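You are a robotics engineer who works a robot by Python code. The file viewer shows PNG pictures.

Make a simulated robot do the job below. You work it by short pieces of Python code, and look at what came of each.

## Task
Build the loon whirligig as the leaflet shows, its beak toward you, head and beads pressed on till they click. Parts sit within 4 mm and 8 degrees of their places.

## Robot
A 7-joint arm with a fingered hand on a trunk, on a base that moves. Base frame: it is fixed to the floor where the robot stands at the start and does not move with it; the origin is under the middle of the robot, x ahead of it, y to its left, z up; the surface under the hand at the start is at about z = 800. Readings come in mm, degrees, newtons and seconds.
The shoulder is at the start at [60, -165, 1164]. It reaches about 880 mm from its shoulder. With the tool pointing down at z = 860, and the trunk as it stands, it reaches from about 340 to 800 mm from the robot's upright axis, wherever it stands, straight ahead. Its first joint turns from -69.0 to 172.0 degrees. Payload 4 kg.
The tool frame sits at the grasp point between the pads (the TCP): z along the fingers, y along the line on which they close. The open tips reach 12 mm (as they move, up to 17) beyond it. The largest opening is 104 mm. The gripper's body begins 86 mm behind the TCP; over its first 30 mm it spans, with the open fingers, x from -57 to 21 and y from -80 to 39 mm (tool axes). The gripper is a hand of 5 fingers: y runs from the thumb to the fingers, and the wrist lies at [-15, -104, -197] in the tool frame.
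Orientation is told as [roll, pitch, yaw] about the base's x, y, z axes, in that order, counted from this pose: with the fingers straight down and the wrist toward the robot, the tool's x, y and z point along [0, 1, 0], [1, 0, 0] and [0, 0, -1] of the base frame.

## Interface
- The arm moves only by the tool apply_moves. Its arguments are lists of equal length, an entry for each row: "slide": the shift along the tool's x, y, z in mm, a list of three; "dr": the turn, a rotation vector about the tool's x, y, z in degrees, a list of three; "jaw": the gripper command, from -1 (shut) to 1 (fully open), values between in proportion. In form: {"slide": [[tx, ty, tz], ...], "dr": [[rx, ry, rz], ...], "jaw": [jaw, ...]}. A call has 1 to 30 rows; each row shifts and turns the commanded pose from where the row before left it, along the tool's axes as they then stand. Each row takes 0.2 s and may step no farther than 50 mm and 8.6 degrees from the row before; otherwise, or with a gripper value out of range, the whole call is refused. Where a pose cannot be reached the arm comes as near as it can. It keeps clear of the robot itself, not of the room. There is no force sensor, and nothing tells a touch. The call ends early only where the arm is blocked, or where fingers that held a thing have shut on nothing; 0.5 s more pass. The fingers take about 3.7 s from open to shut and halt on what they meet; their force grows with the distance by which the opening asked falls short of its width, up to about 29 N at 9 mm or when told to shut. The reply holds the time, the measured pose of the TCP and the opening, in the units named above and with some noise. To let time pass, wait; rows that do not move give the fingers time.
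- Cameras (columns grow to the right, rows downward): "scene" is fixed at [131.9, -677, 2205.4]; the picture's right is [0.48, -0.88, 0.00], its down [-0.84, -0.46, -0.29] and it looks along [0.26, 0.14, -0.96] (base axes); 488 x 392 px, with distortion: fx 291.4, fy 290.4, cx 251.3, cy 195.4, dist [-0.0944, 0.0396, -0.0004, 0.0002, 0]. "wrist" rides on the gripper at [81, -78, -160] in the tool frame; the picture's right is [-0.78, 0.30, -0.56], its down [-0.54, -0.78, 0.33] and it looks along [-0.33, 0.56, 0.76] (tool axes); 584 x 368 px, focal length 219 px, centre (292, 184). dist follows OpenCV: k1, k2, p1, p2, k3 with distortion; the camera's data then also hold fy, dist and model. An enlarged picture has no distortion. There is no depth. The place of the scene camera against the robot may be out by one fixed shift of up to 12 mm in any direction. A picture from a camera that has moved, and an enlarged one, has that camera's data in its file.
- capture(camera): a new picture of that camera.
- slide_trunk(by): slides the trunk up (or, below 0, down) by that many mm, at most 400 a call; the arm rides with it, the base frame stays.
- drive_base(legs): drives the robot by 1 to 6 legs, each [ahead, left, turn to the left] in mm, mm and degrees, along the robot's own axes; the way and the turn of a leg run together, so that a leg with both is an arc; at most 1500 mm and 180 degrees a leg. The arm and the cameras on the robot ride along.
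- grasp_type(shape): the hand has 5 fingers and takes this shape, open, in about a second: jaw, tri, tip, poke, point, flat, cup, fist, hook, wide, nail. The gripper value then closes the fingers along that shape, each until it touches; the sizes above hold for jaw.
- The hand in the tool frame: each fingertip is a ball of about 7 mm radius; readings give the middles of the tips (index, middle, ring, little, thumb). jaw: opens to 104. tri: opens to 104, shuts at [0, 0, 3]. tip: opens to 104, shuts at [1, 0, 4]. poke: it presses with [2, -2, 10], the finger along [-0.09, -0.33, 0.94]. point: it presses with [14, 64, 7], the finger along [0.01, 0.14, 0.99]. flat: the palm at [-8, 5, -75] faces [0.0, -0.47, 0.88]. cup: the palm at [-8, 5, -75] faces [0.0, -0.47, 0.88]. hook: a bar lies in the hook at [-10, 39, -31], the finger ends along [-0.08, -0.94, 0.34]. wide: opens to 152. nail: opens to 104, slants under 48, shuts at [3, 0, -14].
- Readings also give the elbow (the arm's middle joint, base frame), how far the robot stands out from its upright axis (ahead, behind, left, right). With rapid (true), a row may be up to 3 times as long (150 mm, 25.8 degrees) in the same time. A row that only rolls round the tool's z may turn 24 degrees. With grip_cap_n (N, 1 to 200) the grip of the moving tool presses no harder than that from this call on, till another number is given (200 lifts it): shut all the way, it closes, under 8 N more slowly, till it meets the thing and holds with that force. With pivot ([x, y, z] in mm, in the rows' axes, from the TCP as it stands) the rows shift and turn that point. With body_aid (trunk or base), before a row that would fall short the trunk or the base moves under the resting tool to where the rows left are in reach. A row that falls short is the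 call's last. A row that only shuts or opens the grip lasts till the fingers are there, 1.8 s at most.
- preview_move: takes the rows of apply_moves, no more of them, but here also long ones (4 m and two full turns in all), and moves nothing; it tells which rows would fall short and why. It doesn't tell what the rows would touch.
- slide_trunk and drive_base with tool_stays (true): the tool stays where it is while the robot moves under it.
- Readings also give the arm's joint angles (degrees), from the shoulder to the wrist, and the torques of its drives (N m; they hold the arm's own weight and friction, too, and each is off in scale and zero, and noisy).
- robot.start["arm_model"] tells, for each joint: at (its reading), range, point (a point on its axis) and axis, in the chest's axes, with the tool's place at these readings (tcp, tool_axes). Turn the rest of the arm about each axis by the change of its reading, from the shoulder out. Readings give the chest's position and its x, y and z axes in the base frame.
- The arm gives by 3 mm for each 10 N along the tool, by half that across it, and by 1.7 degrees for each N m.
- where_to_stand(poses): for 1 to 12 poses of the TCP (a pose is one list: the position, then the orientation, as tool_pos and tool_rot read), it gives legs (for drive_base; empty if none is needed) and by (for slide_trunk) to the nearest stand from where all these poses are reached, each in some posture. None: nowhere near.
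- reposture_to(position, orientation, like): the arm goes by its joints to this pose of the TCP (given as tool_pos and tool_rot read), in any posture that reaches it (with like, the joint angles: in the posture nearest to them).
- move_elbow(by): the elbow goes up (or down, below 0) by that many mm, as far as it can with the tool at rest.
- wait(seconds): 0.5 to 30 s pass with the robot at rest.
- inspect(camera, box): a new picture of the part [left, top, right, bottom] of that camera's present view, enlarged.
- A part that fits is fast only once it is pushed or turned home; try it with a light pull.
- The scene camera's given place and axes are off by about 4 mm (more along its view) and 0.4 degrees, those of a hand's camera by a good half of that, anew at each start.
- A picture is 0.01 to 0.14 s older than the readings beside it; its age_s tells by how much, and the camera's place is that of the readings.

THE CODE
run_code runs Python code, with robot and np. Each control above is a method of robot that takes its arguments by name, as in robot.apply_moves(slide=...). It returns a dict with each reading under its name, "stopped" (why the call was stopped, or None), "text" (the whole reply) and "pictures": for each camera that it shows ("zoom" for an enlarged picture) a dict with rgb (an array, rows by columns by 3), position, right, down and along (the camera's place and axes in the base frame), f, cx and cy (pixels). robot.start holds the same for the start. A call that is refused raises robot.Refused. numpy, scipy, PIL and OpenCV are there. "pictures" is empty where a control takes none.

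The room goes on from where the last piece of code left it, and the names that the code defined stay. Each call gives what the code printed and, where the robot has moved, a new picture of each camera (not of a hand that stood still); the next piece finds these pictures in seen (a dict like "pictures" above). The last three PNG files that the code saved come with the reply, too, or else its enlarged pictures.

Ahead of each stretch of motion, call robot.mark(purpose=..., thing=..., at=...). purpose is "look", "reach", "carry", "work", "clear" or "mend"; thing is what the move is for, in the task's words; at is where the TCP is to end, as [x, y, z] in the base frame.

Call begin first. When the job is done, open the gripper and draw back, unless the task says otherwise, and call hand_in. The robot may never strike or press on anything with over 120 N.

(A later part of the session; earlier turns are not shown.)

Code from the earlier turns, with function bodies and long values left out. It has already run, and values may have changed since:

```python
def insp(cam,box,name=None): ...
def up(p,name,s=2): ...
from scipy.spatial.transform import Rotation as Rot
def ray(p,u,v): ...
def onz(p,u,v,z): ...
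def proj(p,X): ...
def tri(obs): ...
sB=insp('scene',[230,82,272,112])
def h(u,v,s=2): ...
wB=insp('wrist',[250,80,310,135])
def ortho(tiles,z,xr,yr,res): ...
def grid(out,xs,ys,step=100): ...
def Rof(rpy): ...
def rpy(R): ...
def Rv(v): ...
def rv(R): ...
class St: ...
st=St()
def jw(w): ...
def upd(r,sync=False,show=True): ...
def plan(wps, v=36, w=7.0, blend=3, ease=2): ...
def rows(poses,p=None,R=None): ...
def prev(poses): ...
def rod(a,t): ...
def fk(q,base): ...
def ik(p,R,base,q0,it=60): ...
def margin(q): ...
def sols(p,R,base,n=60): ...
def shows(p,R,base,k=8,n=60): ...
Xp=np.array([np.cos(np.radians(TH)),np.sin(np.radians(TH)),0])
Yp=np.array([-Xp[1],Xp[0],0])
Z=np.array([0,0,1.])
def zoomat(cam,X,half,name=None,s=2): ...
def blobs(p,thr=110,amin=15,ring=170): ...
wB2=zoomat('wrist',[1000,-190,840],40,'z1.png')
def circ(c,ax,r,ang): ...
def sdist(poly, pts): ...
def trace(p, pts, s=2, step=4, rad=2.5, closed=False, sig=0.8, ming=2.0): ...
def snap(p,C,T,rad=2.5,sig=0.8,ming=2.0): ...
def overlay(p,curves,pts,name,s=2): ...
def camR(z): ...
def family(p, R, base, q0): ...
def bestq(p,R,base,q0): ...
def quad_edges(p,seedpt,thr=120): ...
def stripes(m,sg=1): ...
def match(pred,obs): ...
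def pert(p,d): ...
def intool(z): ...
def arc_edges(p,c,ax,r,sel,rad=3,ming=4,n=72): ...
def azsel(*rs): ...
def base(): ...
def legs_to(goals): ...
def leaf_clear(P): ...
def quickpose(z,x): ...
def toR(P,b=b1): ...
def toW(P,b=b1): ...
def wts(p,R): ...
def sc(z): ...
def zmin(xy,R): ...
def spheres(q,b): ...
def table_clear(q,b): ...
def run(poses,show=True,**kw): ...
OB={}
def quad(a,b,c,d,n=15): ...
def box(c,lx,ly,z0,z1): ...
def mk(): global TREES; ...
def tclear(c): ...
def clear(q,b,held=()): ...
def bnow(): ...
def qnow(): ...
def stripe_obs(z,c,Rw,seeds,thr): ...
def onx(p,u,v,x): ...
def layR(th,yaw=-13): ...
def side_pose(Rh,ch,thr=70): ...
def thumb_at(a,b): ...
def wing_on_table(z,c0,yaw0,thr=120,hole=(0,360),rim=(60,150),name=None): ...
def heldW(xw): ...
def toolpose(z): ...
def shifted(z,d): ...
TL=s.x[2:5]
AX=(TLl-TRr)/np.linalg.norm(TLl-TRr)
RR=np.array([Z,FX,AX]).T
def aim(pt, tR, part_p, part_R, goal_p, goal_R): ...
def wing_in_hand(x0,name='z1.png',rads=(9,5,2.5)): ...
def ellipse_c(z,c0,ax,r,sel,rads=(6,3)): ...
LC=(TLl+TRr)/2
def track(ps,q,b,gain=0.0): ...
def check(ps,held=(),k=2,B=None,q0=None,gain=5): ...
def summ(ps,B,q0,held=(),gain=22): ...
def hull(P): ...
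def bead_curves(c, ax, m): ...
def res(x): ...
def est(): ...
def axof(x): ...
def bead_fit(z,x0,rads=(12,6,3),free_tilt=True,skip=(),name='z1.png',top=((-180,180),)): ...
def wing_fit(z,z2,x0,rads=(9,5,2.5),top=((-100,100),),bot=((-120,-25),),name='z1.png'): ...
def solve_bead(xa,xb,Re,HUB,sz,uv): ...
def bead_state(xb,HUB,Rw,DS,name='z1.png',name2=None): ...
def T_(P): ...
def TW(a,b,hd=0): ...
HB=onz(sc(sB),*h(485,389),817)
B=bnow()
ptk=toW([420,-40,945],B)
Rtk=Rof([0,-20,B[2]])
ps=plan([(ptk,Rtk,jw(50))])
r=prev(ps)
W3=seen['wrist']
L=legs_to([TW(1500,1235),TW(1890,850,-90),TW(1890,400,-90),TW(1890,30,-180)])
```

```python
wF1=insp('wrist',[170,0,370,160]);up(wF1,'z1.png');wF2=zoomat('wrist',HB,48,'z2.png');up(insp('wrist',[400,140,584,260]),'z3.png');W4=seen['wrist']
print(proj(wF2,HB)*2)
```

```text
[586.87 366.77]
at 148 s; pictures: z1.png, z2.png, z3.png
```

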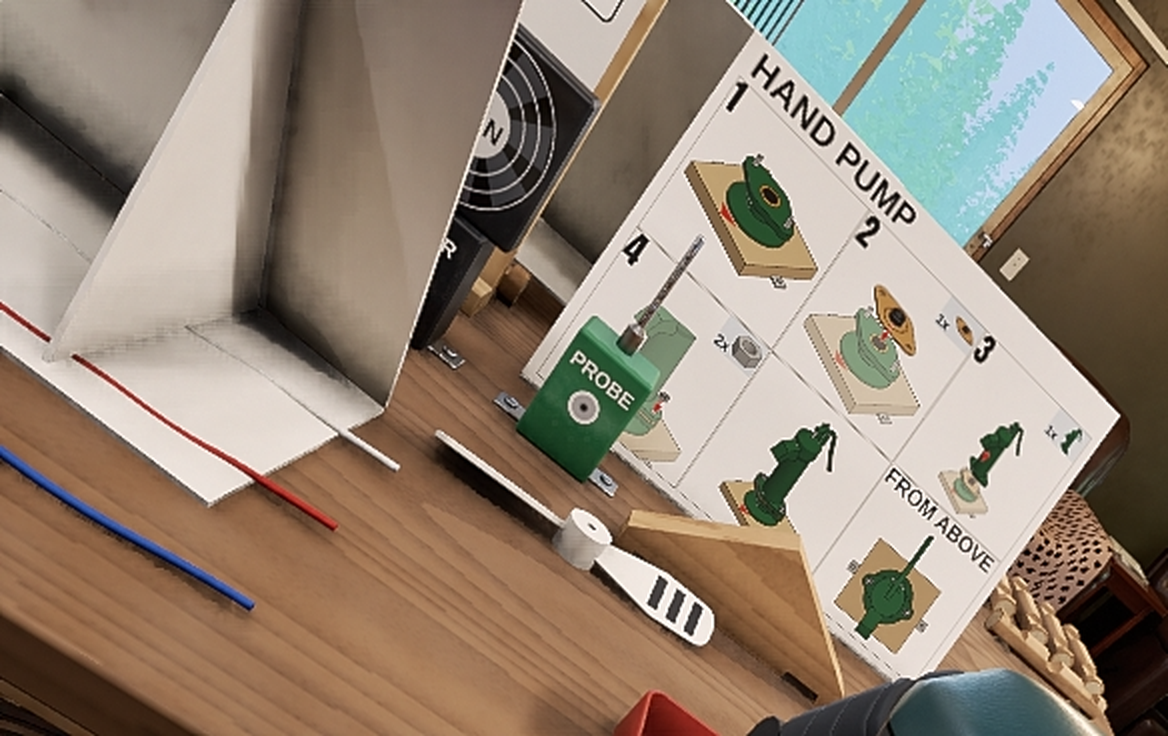

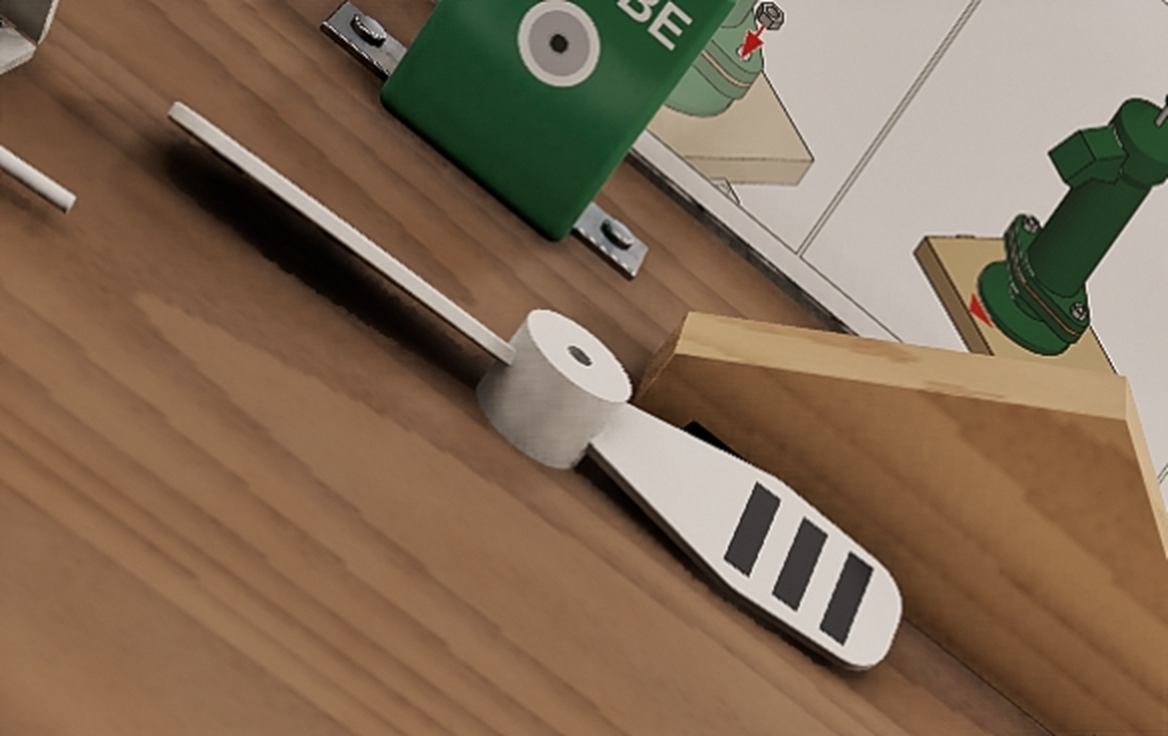

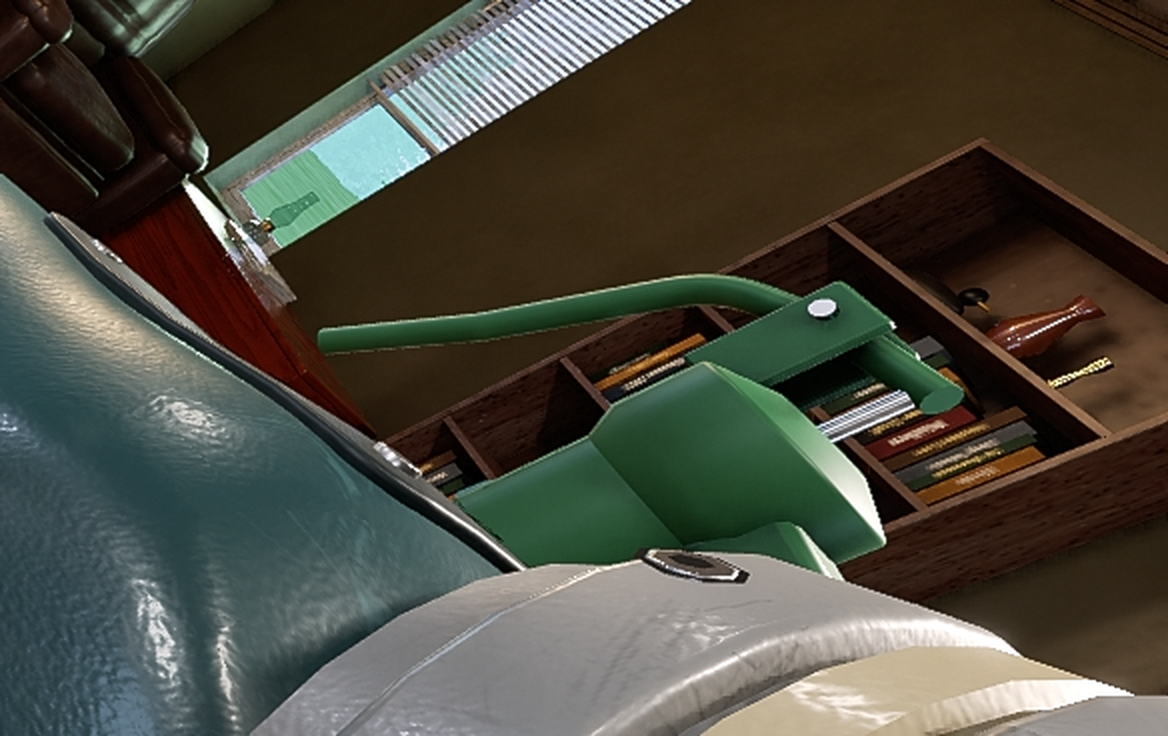

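```python
g1=tri([(wF2,*h(676,353)),(wB,*h(385,366))]);g2=tri([(wF2,*h(1125,418)),(wB2,*h(236,43))]);print(T_(g1[0]),g1[1],T_(g2[0]),g2[1])
lb=onz(wF1,*h(386,410),797);print('leaf bottom',T_(lb))
o,d=ray(wF1,*h(520,0));t=((lb-o)@Yp)/(d@Yp);print('leaf edge',T_(o+d*t))
ga,gb=g1[0],g2[0];gc=gb+(gb-ga)*[1,1,-1]
OB['gableL']=np.vstack([quad(ga,gb,[*gb[:2],797],[*ga[:2],797],6),quad(gb,gc,[*gc[:2],797],[*gb[:2],797],6)])
OB['probe']=np.vstack([box(915*Xp+3*Yp,40,62,797,875),box(915*Xp+3*Yp,8,8,875,965)])
OB['redtray']=box(1240*Xp+210*Yp,140,210,797,850);OB['fan']=box(830*Xp-200*Yp,80,200,797,1050);mk()
xB=wing_on_table(sc(sB),HB,172.5,hole=(0,360),rim=(0,360))
Rg=Rof([0,0,xB[3]+2]);pg=np.array([1023.5,-188.8,813.])
for B in ((*TW(1640,10,-180),1275),(*TW(1600,0,-180),1275)):
    sv=(st.p.copy(),st.R.copy());st.p,st.R=fk(qnow(),B)[:2];st.R=Rot.from_matrix(st.R).as_matrix()
    ps=plan([(pg+70*Z+12*Xp+10*Yp,Rg,None),(pg,None,None)]);check(ps,B=B,gain=22);st.p,st.R=sv
```

```text
[990.  68. 814.] [1.08, 1.08] [989. 167. 875.] [1.54, 1.54]
leaf bottom [1044.  -90.  797.]
leaf edge [1231.  -90. 1023.]
wing on table [1023.64 -189.66  819.06  171.4 ] 0.62
0 [1192. -221.  943.] [ -6.  13. -31. 134. -22. -75.  32.] 0.0 elbow [1612. -129.  942.] hand:redtray 88 | arm:redtray 175
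2 [1145. -209.  924.] [  5.  14. -30. 124. -10. -78.  31.] 0.0 elbow [1552. -108.  946.] hand:redtray 72 | arm:redtray 138
4 [1087. -194.  902.] [ 17.  14. -30. 110.   1. -79.  29.] 0.0 elbow [1487.  -89.  963.] hand:loonleaf 44 | arm:redtray 107
6 [1044. -186.  868.] [ 25.  14. -32.  95.   8. -74.  28.] 0.0 elbow [1446.  -81.  982.] hand:loonleaf 44 | arm:redtray 92
8 [1026. -188.  823.] [ 27.  14. -36.  84.   9. -66.  29.] 0.0 elbow [1433.  -82.  987.] hand:table 9 | arm:redtray 83
9 [1024. -189.  813.] [ 28.  14. -38.  82.   9. -64.  30.] 0.0 elbow [1431.  -81.  989.] hand:table -1 | arm:redtray 80
0 [1152. -221.  942.] [ -6.  13. -31. 134. -22. -75.  32.] 0.0 elbow [1571. -129.  942.] hand:loonleaf 83 | arm:redtray 152
2 [1108. -206.  919.] [  5.  15. -29. 124.  -8. -79.  30.] 0.0 elbow [1513. -104.  947.] hand:loonleaf 46 | arm:redtray 115
4 [1060. -190.  889.] [ 15.  16. -29. 110.   3. -79.  28.] 0.0 elbow [1456.  -84.  962.] hand:loonleaf 41 | arm:redtray 87
6 [1030. -186.  843.] [ 21.  16. -33.  97.   8. -73.  28.] 0.0 elbow [1430.  -78.  973.] hand:table 29 | arm:redtray 75
8 [1024. -189.  813.] [ 21.  16. -36.  92.   8. -67.  31.] 0.0 elbow [1428.  -75.  975.] hand:table -1 | arm:redtray 70
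at 148 s; pictures: none, as the robot has not moved
```

```python
robot.mark(purpose='reach',thing='right wing',at=[float(v) for v in pg])
upd(robot.drive_base(legs=legs_to([TW(1640,15,-180)])),sync=True,show=False);print(st.r['stopped'],T_(np.r_[base()[:2],0]),base()[2])
ps=plan([(pg+75*Z+22*Xp+10*Yp,Rg,jw(44)),(pg+42*Z+4*Xp,None,jw(40))]);summ(ps,bnow(),qnow());r=prev(ps)
if 'every row' in r['text']:
    run(ps);pe,Re=est()
    wX=zoomat('wrist',HB+38*Rg[:,0],95);xB=wing_on_table(wX,np.array([1023.5,-189,817]),171.4,name='z1.png');print('hub in tool',Re.T@(xB[:3]-toolpose(wX)[0]))
```

```text
Traceback (most recent call last):
  File "code85", line 3, in <module>
    upd(robot.drive_base(legs=legs_to([TW(1640,15,-180)])),sync=True,show=False);print(st.r['stopped'],T_(np.r_[base()[:2],0]),base()[2])
        ~~~~~~~~~~~~~~~~^^^^^^^^^^^^^^^^^^^^^^^^^^^^^^^^^^
Refused: 135109.8 is not a number from -1500 to 1500
at 148 s; pictures: none, as the robot has not moved
```

```python
def legs_to(goals):
    b=base();L=[]
    for g in goals:
        d=np.array(g[:2])-b[:2];t=(g[2]-b[2]+180)%360-180;a=np.radians(b[2]+t/2)
        k=1 if abs(t)<1e-3 else np.radians(t/2)/np.sin(np.radians(t/2))
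        L.append([round(float(k*(d[0]*np.cos(a)+d[1]*np.sin(a))),1),round(float(k*(-d[0]*np.sin(a)+d[1]*np.cos(a))),1),round(float(t),1)]);b=np.array(g,float)
    return L
L=legs_to([TW(1640,15,-180)]);print(L)
robot.mark(purpose='reach',thing='right wing',at=[float(v) for v in pg])
upd(robot.drive_base(legs=L),sync=True,show=False);print(st.r['stopped'],T_(np.r_[base()[:2],0]),base()[2])
ps=plan([(pg+75*Z+22*Xp+10*Yp,Rg,jw(44)),(pg+42*Z+4*Xp,None,jw(40))]);summ(ps,bnow(),qnow());r=prev(ps)
if 'every row' in r['text']:
    run(ps);pe,Re=est()
    wX=zoomat('wrist',HB+38*Rg[:,0],95);xB=wing_on_table(wX,np.array([1023.5,-189,817]),171.4,name='z1.png');print('hub in tool',Re.T@(xB[:3]-toolpose(wX)[0]))
```

```text
[[299.6, 10.1, -0.8]]
None [1638.   18.    0.] 166.9
8 rows; margin 13 err 0.0 ['hand:loonleaf 44', 'arm:redtray 101'] end [ 32.  11. -36.  82.  10. -69.  29.]
8 every row is in reach
fingertips at the last pose, as now bent (base frame): [[992.0, -193.0, 848.0], [994.0, -176.0, 848.0], [1034.0, -165.0, 908.0], [1037.0, -153.0, 914.0], [1057.0, -192.0, 849.0]]
time_s: 153.3
tool_pos: [1022.5, -188.6, 853.1]
tool_rot: [0.2, -0.1, 173.2]
grip_width: 39.7
shape: tri
fingertips: [[8.6, 26.7, 4.3], [-9.3, 26.3, 3.6], [-25.3, -7.6, -54.9], [-35.9, -7.6, -61.5], [0.4, -27.7, 3.3]]
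joint angles: [30.3, 10.3, -35.2, 81.5, 9.1, -68.8, 27.9]
joint torques: [13.89, -0.45, 3.45, 6.3, -0.27, 0.83, -0.06]
elbow: [1409.1, -86.5, 994.1]
joints allow a turn about the tool's z of: [120.0, -120.0]
trunk travel left (down, up): [-770.0, 140.0]
robot x, y, heading: [1600.2, -350.8, 166.9]
stands out: [662.0, 244.0, 240.0, 290.0]
chest position: [1621.3, -352.9, 1276.7]
chest axes: [[-0.9724, 0.2325, 0.0187], [-0.2325, -0.9726, 0.0014], [0.0186, -0.003, 0.9998]]
stopped None cmd [1027.4 -189.7  855. ] err [-4.9  1.1 -1.9] [-0.19  0.12 -0.2 ]
wing on table [1019.69 -190.08  817.06  171.41] 0.33
hub in tool [ 1.3   1.15 36.08]
at 153 s; pictures: scene, wrist, z1.png
```

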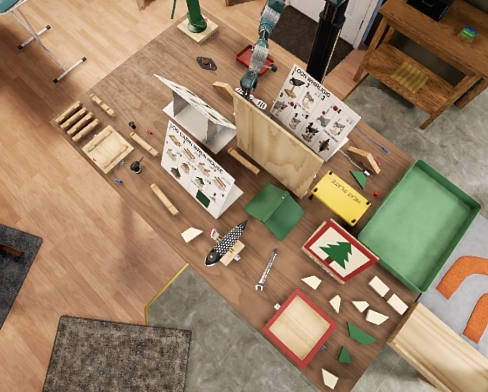

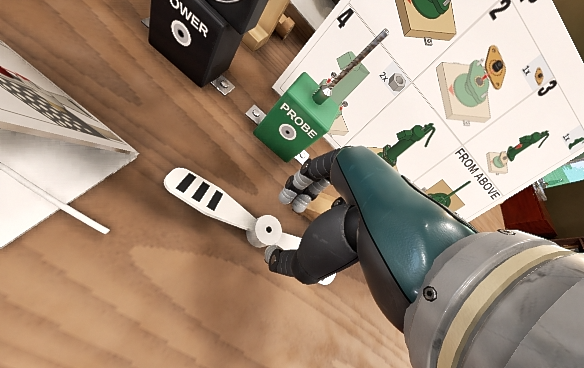

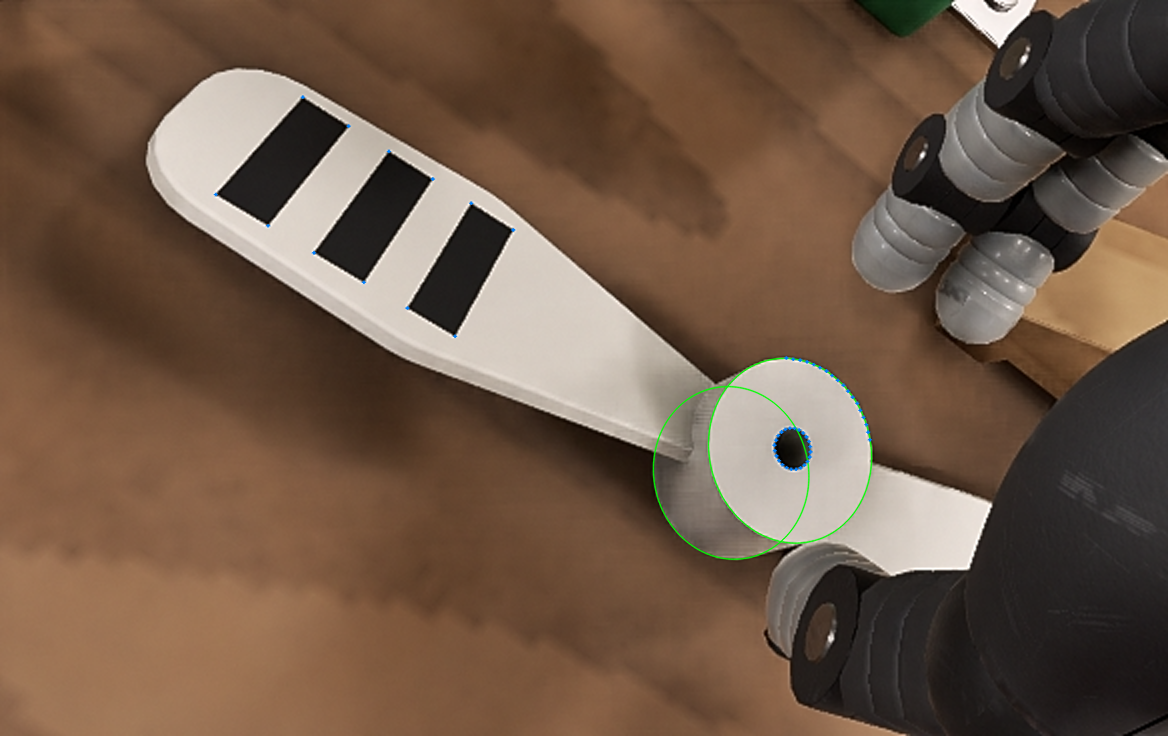

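```python
p=st.p+Re@np.array([1.6,-0.35,40.5])
robot.mark(purpose='reach',thing='right wing',at=[float(v) for v in p])
run(plan([(p,None,None)],v=13),show=False);print(st.mp,st.r['stopped'],st.r['fingertips'])
xw=wing_in_hand([-.3,1.5,-4.5,0,0,2],'z2.png',rads=(14,9,5,2.5))
d=xw[:3]-[-.3,1.5,-4.5]
if np.abs(d).max()<3 and np.abs(xw[3:5]).max()<1.5:
    p=st.p+st.R@d
    run([(p,st.R,jw(35)),(p,st.R,jw(21.5)),(p,st.R,jw(21.5))],grip_cap_n=10)
    xw=wing_in_hand([-.3,1.5,-4.5,0,0,2],rads=(14,9,5,2.5))
```

```text
[1023.7 -190.4  811.5] None [[7.5, 25.7, 3.3], [-9.3, 26.3, 3.6], [-25.3, -7.6, -54.9], [-35.9, -7.6, -61.5], [0.4, -27.7, 3.3]]
wing in hand [ 0.16  2.09 -4.24  0.07 -0.1   1.83] rms 0.43 138 mouth [ 0.12  2.06 17.76]
time_s: 156.5
tool_pos: [1023.6, -190.4, 811.9]
tool_rot: [0.2, -0.2, 173.2]
grip_width: 24.3
shape: tri
fingertips: [[8.9, 18.7, 4.7], [-8.4, 19.3, 3.6], [-24.8, -8.1, -63.3], [-36.6, -7.4, -68.2], [-0.7, -18.7, 3.2]]
joint angles: [30.3, 11.3, -39.6, 76.3, 9.3, -62.3, 31.4]
joint torques: [14.68, -0.89, 3.33, 6.28, -0.22, 0.64, -0.04]
elbow: [1413.5, -79.2, 991.5]
joints allow a turn about the tool's z of: [100.0, -110.0]
trunk travel left (down, up): [-770.0, 140.0]
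robot x, y, heading: [1600.2, -350.8, 166.9]
stands out: [656.0, 244.0, 240.0, 298.0]
chest position: [1622.7, -353.0, 1276.6]
chest axes: [[-0.9724, 0.2325, 0.0189], [-0.2325, -0.9726, 0.0015], [0.0187, -0.0029, 0.9998]]
stopped None cmd [1026.8  -191.88  814.25] err [-3.2   1.48 -2.35] [-0.18  0.22 -0.2 ]
wing in hand [ 0.5   3.24 -3.96  0.28 -0.14  1.16] rms 0.47 137 mouth [ 0.45  3.13 18.04]
at 157 s; pictures: scene, wrist, z2.png, z1.png
```

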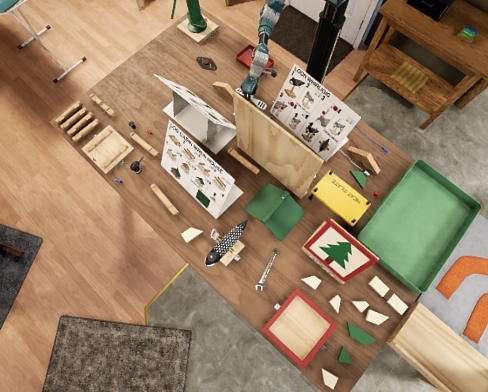

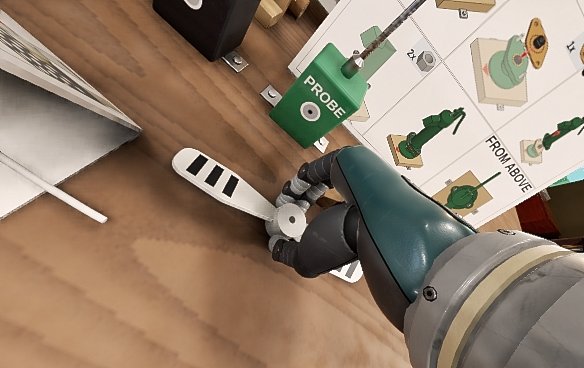

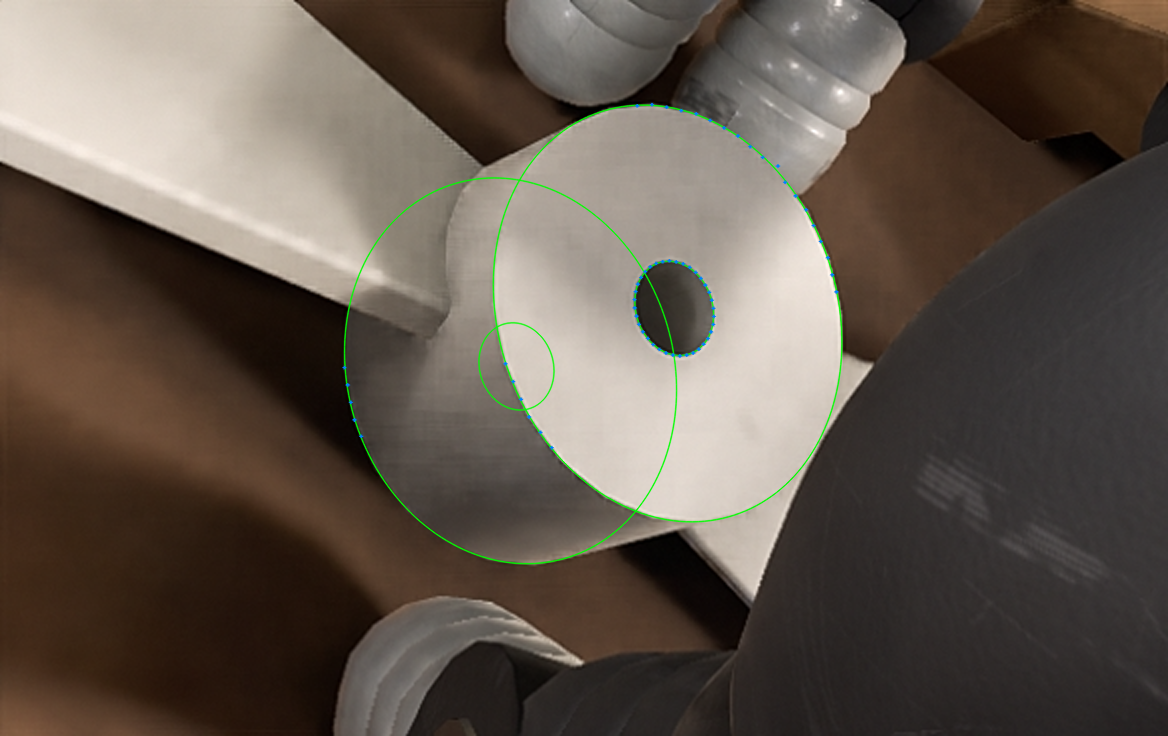

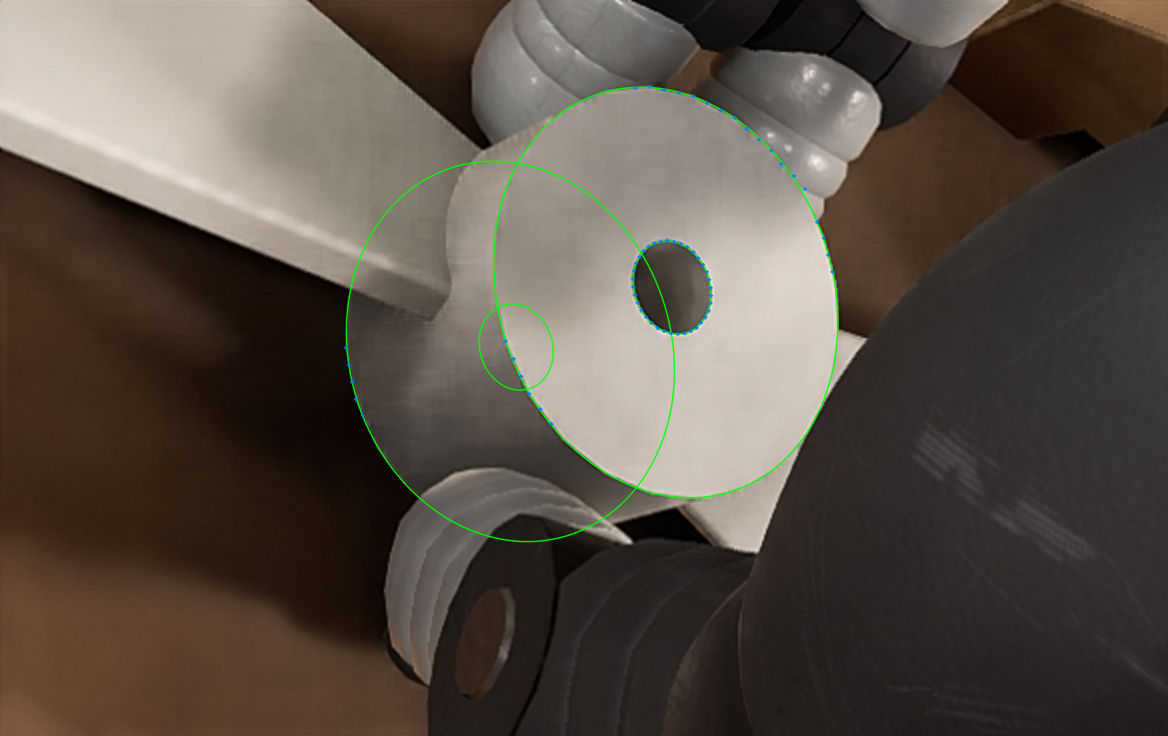

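```python
B=bnow();ptk=toW([445,-75,955],B);Rtk=Rof([0,-20,B[2]])
TR=LC*2-TL;TR[2]=TL[2];CRt=TR+35*AX
robot.mark(purpose='carry',thing='right wing',at=[float(v) for v in CRt-18*AX])
ps=plan([(st.p+Z*95+15*Xp+25*Yp,None,None),(ptk,Rtk,None)],v=26);check(ps,heldW(xw),gain=22);r=prev(ps)
if 'every row' in r['text']:
    run(ps);xw=wing_in_hand(xw,None)
for s_ in ((-80,-350,-55),(-80,-300,-60),(-80,-400,-45),(-60,-450,-35),(-80,-300,-75),(-80,-250,-90)):
    B=(*TW(*s_),1275);q0=qnow();t,Q=fk(q0,B)[:2]
    sv=(st.p.copy(),st.R.copy());st.p=t;st.R=Rot.from_matrix(Q).as_matrix()
    print(s_,T_(t),clear(q0,B,heldW(xw)));summ(plan([(TR-100*AX+10*Z,RR,None),(TR-30*AX,None,None)]),B,q0,heldW(xw));st.p,st.R=sv
```

```text
0 [1028. -190.  822.] [ 32.  13. -40.  79.  11. -64.  32.] 0.0 elbow [1434.  -77. 1001.] hand:table 8 | arm:redtray 91 | held:table 1
2 [1037. -182.  861.] [ 33.  17. -41.  86.  14. -70.  33.] 0.0 elbow [1434.  -55. 1010.] hand:table 47 | arm:redtray 107 | held:gableL 33
4 [1054. -174.  900.] [ 34.  21. -42.  95.  16. -75.  36.] 0.0 elbow [1441.  -31. 1019.] hand:loonleaf 62 | arm:redtray 122 | held:gableL 51
6 [1091. -172.  922.] [ 30.  26. -43. 107.  12. -78.  42.] 0.0 elbow [1471.   -9. 1015.] hand:loonleaf 66 | arm:redtray 132 | held:loonleaf 63
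8 [1138. -174.  935.] [ 23.  31. -44. 120.   4. -79.  49.] 0.0 elbow [1514.    8. 1009.] hand:redtray 72 | arm:redtray 149 | held:redtray 66
10 [1184. -176.  948.] [ 15.  35. -44. 131.  -6. -80.  54.] 0.0 elbow [1559.   17. 1004.] hand:redtray 81 | arm:redtray 173 | held:redtray 75
12 [1207. -177.  955.] [ 11.  36. -44. 135. -13. -80.  56.] 0.0 elbow [1583.   18. 1002.] hand:redtray 87 | arm:redtray 187 | held:redtray 81
13 every row is in reach
fingertips at the last pose, as now bent (base frame): [[1184.0, -180.0, 955.0], [1188.0, -163.0, 955.0], [1238.0, -158.0, 1009.0], [1242.0, -148.0, 1014.0], [1221.0, -180.0, 943.0]]
time_s: 159.6
tool_pos: [1204.9, -174.7, 952.0]
tool_rot: [0.2, -20.0, 166.4]
grip_width: 25.4
shape: tri
fingertips: [[8.9, 18.7, 4.7], [-8.4, 19.3, 3.6], [-24.9, -6.0, -63.6], [-36.6, -7.4, -68.2], [-0.1, -18.8, 2.4]]
joint angles: [3.8, 29.7, -37.7, 134.1, -14.2, -78.0, 48.1]
joint torques: [6.09, 3.3, 3.24, 6.19, -0.75, 0.8, 0.0]
elbow: [1583.1, -13.9, 973.6]
joints allow a turn about the tool's z of: [80.0, -310.0]
trunk travel left (down, up): [-770.0, 140.0]
robot x, y, heading: [1600.2, -350.8, 166.9]
stands out: [469.0, 245.0, 240.0, 402.0]
chest position: [1625.3, -353.4, 1277.5]
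chest axes: [[-0.9724, 0.2325, 0.0202], [-0.2325, -0.9726, 0.002], [0.0201, -0.0027, 0.9998]]
stopped None cmd [1207.34 -176.57  955.  ] err [-2.44  1.87 -3.  ] [-0.18  0.04 -0.08]
wing in hand [ 0.3   3.14 -3.99  0.98  0.56  2.22] rms 0.43 133 mouth [ 0.52  2.77 18.01]
(-80, -350, -55) [ 111. -755.  942.] hand:table 137 | arm:loon 257 | held:table 124
20 rows; margin 10 err 0.0 ['hand:axle 23', 'arm:table 92', 'held:axle 16'] end [ 31.   2. -45.  63. 114. -70.  -5.]
(-80, -300, -60) [  75. -721.  942.] hand:table 152 | arm:loon 254 | held:table 124
21 rows; margin 10 err 0.0 ['hand:axle 23', 'arm:table 92', 'held:axle 16'] end [ 38.  -4. -44.  48. 116. -78. -10.]
(-80, -400, -45) [ 179. -766.  942.] hand:table 128 | arm:loon 243 | held:table 122
20 rows; margin 10 err 0.0 ['hand:axle 23', 'arm:table 92', 'held:axle 16'] end [ 22.  10. -41.  78. 112. -61.  -1.]
(-60, -450, -35) [ 259. -766.  942.] hand:table 128 | arm:loon 224 | held:table 121
19 rows; margin 10 err 0.0 ['hand:axle 23', 'arm:table 92', 'held:axle 16'] end [ 12.  17. -37.  92. 110. -52.   2.]
(-80, -300, -75) [ -39. -747.  942.] hand:table 231 | arm:loon 322 | held:table 163
22 rows; margin 0 err 10.7 ['hand:axle 22', 'arm:table 93', 'held:axle 15'] end [ 53. -22. -86.  21. 154. -80. -26.]
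(-80, -250, -90) [-156. -692.  942.] hand:loon 306 | arm:loon 369 | held:table 251
23 rows; margin 0 err 81.9 ['hand:axle 44', 'arm:table 118', 'held:axle 37'] end [ 55. -23. -95.  30. 157. -72. -21.]
at 160 s; pictures: scene, wrist, 482_zoom.png, 484_zoom.png
```

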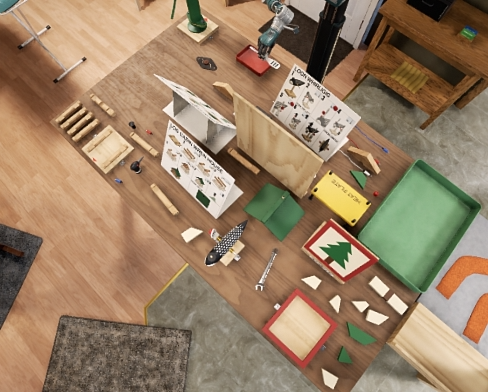

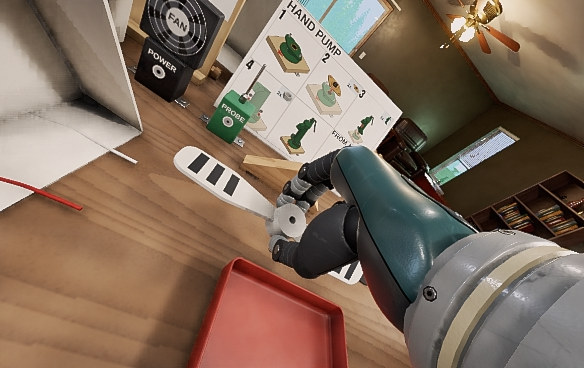

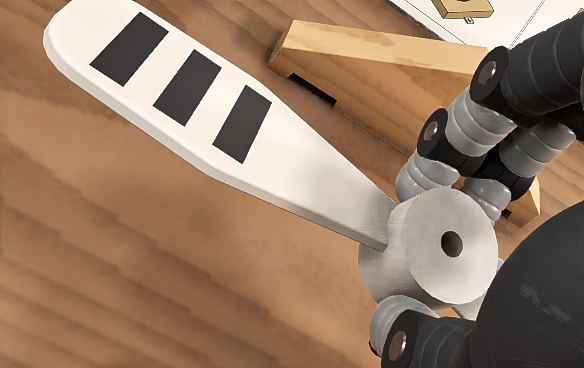

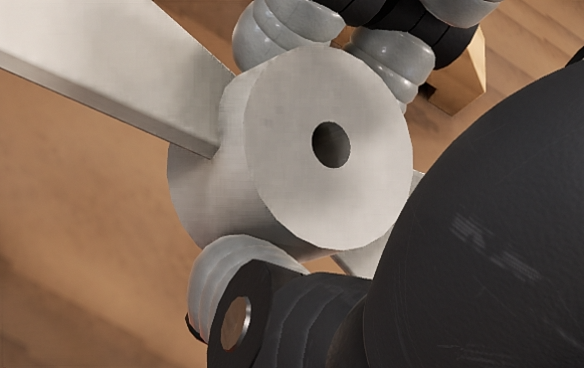

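```python
L=legs_to([TW(1890,120,180),TW(1890,930,180),TW(1560,1150,180)]);print(L)
robot.mark(purpose='carry',thing='right wing',at=[float(v) for v in CRt-18*AX])
upd(robot.drive_base(legs=L),sync=True);print(T_(np.r_[base()[:2],0]))
xw=wing_in_hand(xw)
```

```text
[[-251.5, -102.9, -0.3], [5.7, -810.0, 0.0], [331.5, -217.7, 0.0]]
time_s: 169.0
tool_pos: [1378.2, 943.6, 948.7]
tool_rot: [0.2, -19.7, 167.0]
grip_width: 24.4
shape: tri
fingertips: [[7.9, 19.3, 4.0], [-8.4, 19.3, 3.6], [-25.4, -4.1, -64.7], [-37.7, -6.3, -68.9], [0.2, -19.7, 3.1]]
joint angles: [1.5, 30.5, -38.4, 137.7, -16.9, -78.9, 48.6]
joint torques: [5.87, 2.66, 2.6, 6.14, -0.75, 0.72, 0.01]
elbow: [1767.6, 1109.9, 979.5]
trunk travel left (down, up): [-770.0, 140.0]
robot x, y, heading: [1775.6, 775.7, 167.2]
stands out: [472.0, 240.0, 240.0, 406.0]
chest position: [1776.4, 774.7, 1274.4]
chest axes: [[-0.9746, 0.224, -0.0013], [-0.224, -0.9746, 0.0023], [-0.0007, 0.0026, 1.0]]
stopped None cmd [1378.2  943.6  948.7] err [0. 0. 0.] [0. 0. 0.]
[1556. 1155.    0.]
wing in hand [ 0.34  3.14 -3.86  0.62  0.42  2.33] rms 0.45 136 mouth [ 0.5   2.9  18.14]
at 169 s; pictures: scene, wrist, z1.png
```

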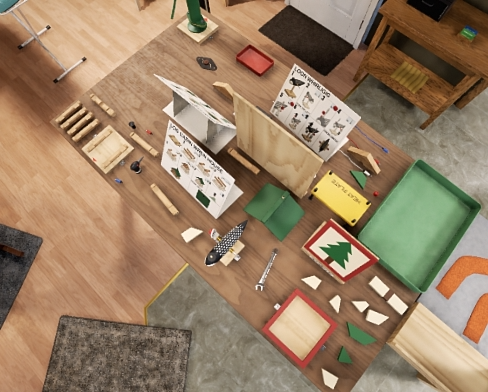

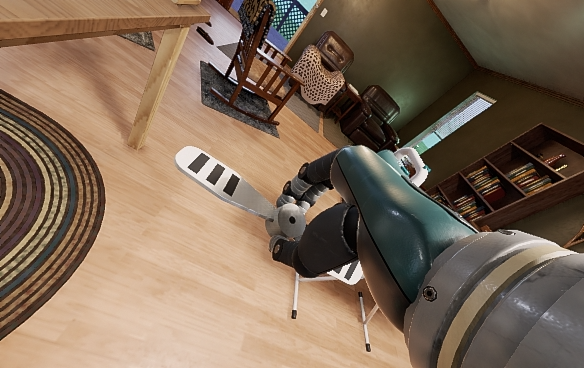

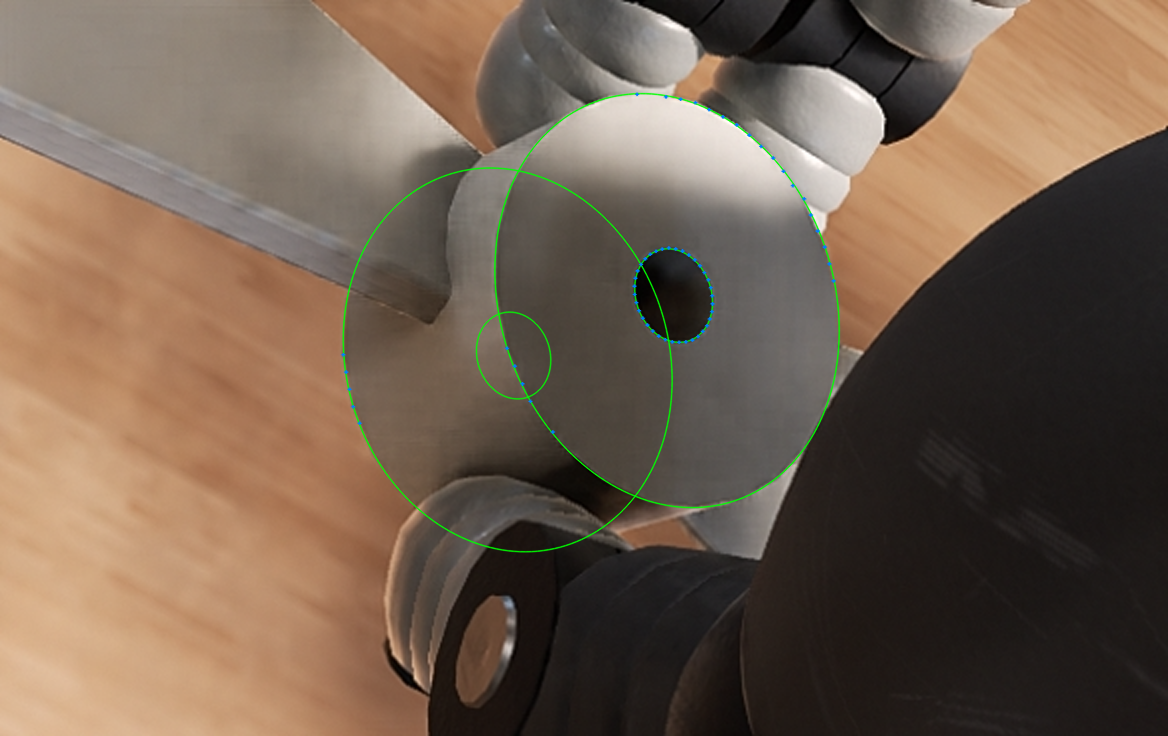

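```python
W5=seen['wrist'];ch_=[T_(onz(W5,210,90,60)),T_(onz(W5,279,124,60)),T_(onz(W5,268,120,60))];print(ch_,'leg',T_(onz(W5,133,149,0)))
if max(c[0] for c in ch_)<-620:
    L=legs_to([TW(150,1165,180),TW(-190,825,270),TW(-170,-100,270)]);print(L)
    robot.mark(purpose='carry',thing='right wing',at=[float(v) for v in CRt-18*AX])
    upd(robot.drive_base(legs=L),sync=True);print(T_(np.r_[base()[:2],0]))
    xw=wing_in_hand(xw,None)
```

```text
[array([-739.,  780.,   60.]), array([-1087.,  1498.,    60.]), array([-991., 1366.,   60.])] leg [273. 765.   0.]
[[1405.6, -7.3, -0.6], [534.1, 3.7, 90.0], [924.8, 26.5, 0.0]]
time_s: 186.8
tool_pos: [-389.0, -419.6, 949.8]
tool_rot: [0.2, -19.6, -104.6]
grip_width: 24.4
shape: tri
fingertips: [[7.9, 19.3, 4.0], [-8.4, 19.3, 3.6], [-25.4, -4.1, -64.7], [-37.7, -6.3, -68.9], [0.2, -19.7, 3.1]]
joint angles: [1.5, 30.4, -38.4, 137.7, -17.0, -79.0, 48.6]
joint torques: [5.58, 2.32, 2.84, 6.28, -0.72, 0.72, -0.02]
elbow: [-545.2, -23.9, 975.0]
trunk travel left (down, up): [-770.0, 140.0]
robot x, y, heading: [-210.7, -26.3, -104.4]
stands out: [472.0, 240.0, 240.0, 406.0]
chest position: [-211.3, -24.8, 1275.1]
chest axes: [[-0.2493, -0.9684, -0.0012], [0.9684, -0.2493, 0.0022], [-0.0024, -0.0006, 1.0]]
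cut short: leg 2
stopped None cmd [-389.  -419.6  949.8] err [0. 0. 0.] [0. 0. 0.]
[-199.  -73.    0.]
wing in hand [ 0.34  3.19 -3.87  0.63  0.48  2.33] rms 0.42 137 mouth [ 0.53  2.95 18.12]
at 187 s; pictures: scene, wrist, 494_zoom.png, 496_zoom.png
```

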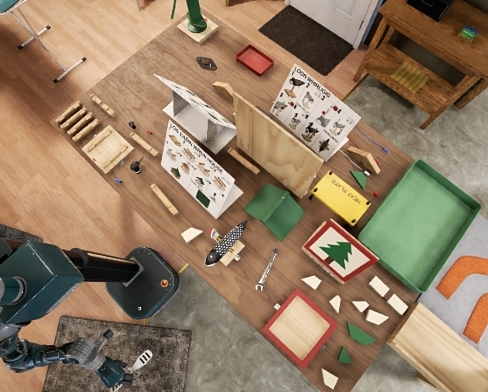

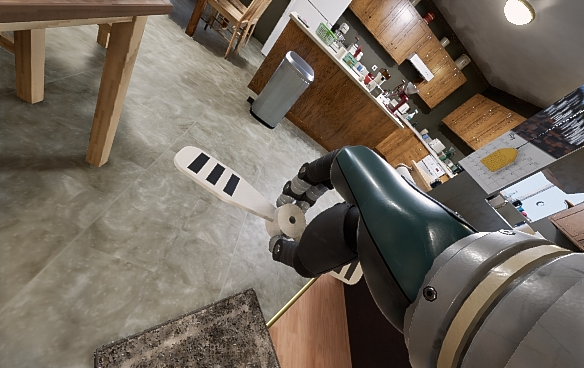

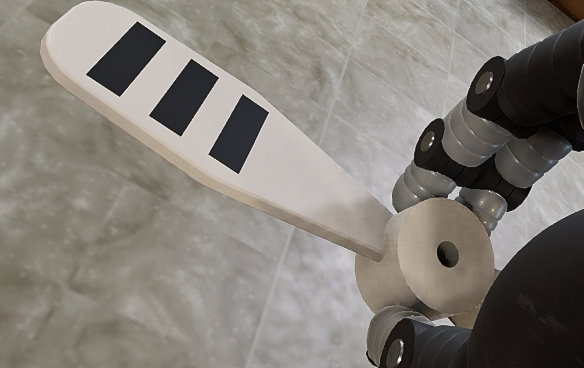

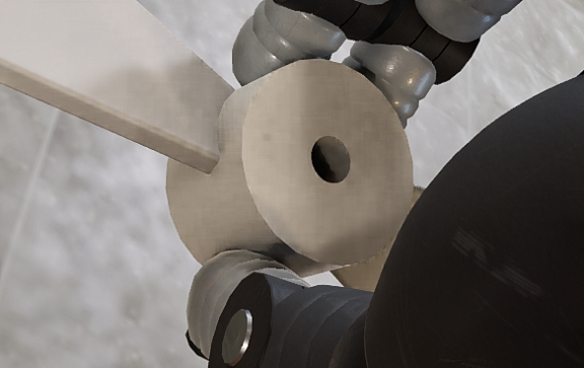

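```python
def arc_clear(L,held=()):
    b=base().copy();q=qnow();z_=bnow()[3];out=[]
    for a,l,t in L:
        for i in range(10):
            hd=np.radians(b[2]+t/20);b+=[(a*np.cos(hd)-l*np.sin(hd))/10,(a*np.sin(hd)+l*np.cos(hd))/10,t/10];out.append(clear(q,(*b,z_),held).split(' | '))
    m=[min([o[j] for o in out],key=lambda s:float(s.split()[-1])) for j in range(len(out[0]))];print(m);return min(float(s.split()[-1]) for s in m)
L=legs_to([TW(-60,-450,-35)]);print(L);assert arc_clear(L,heldW(xw))>50
robot.mark(purpose='carry',thing='right wing',at=[float(v) for v in CRt-18*AX])
upd(robot.drive_base(legs=L),sync=True,show=False);print(st.r['stopped'],T_(np.r_[base()[:2],0]),base()[2],st.r['chest axes'])
mt=xw[:3]+22*Rv(xw[3:])[:,2];Rt=RR@Rv(xw[3:]).T
pre=TR-14*AX-Rt@mt+[0,0,1]
ps=plan([(pre-60*AX+8*Z,Rt,None),(pre,None,None)],v=24,w=6);summ(ps,bnow(),qnow(),heldW(xw));r=prev(ps)
if 'every row' in r['text'] and not st.r['stopped']:
    sR0=zoomat('scene',TR+10*AX,12)
    run(ps)
    sR1=zoomat('scene',TR+10*AX,12,'z2.png');wR1=zoomat('wrist',CRt-10*AX,48,'z3.png')
    xw=wing_in_hand(xw,None);up(sR0,'z1.png')
```

```text
[[415.8, -46.0, 56.0]]
['hand:table 138', 'arm:loon 225', 'held:table 130']
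None [ -58. -444.    0.] -48.3 [[0.6683, -0.7439, -0.0026], [0.7439, 0.6683, -0.0005], [0.0021, -0.0016, 1.0]]
22 rows; margin 6 err 0.0 ['hand:axle 21', 'arm:table 89', 'held:axle 14'] end [ 10.  19. -36.  93. 113. -52.  -2.]
22 every row is in reach
fingertips at the last pose, as now bent (base frame): [[217.0, -610.0, 972.0], [218.0, -610.0, 955.0], [179.0, -672.0, 939.0], [176.0, -676.0, 927.0], [180.0, -602.0, 963.0]]
time_s: 195.5
tool_pos: [197.6, -608.7, 964.0]
tool_rot: [89.6, -2.1, -14.5]
grip_width: 24.4
shape: tri
fingertips: [[7.9, 19.3, 4.0], [-8.4, 19.3, 3.6], [-25.4, -4.1, -64.7], [-37.7, -6.3, -68.9], [0.2, -19.7, 3.1]]
joint angles: [8.4, 17.1, -33.0, 94.7, 108.4, -53.7, 0.1]
joint torques: [8.37, -0.9, 2.16, 7.12, 1.01, 0.15, -0.03]
elbow: [-260.5, -683.3, 951.7]
joints allow a turn about the tool's z of: [190.0, -100.0]
trunk travel left (down, up): [-770.0, 140.0]
robot x, y, heading: [-156.6, -420.3, -48.2]
stands out: [462.0, 240.0, 240.0, 328.0]
chest position: [-152.7, -422.5, 1275.1]
chest axes: [[0.6686, -0.7436, -0.0034], [0.7436, 0.6686, -0.0007], [0.0028, -0.0021, 1.0]]
stopped None cmd [ 200.17 -610.09  961.57] err [-2.57  1.39  2.43] [ 0.12  0.21 -0.24]
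wing in hand [ 0.26  3.22 -3.84  0.74  0.59  2.32] rms 0.41 138 mouth [ 0.49  2.95 18.15]
at 195 s; pictures: scene, wrist, z2.png, z3.png, z1.png
```

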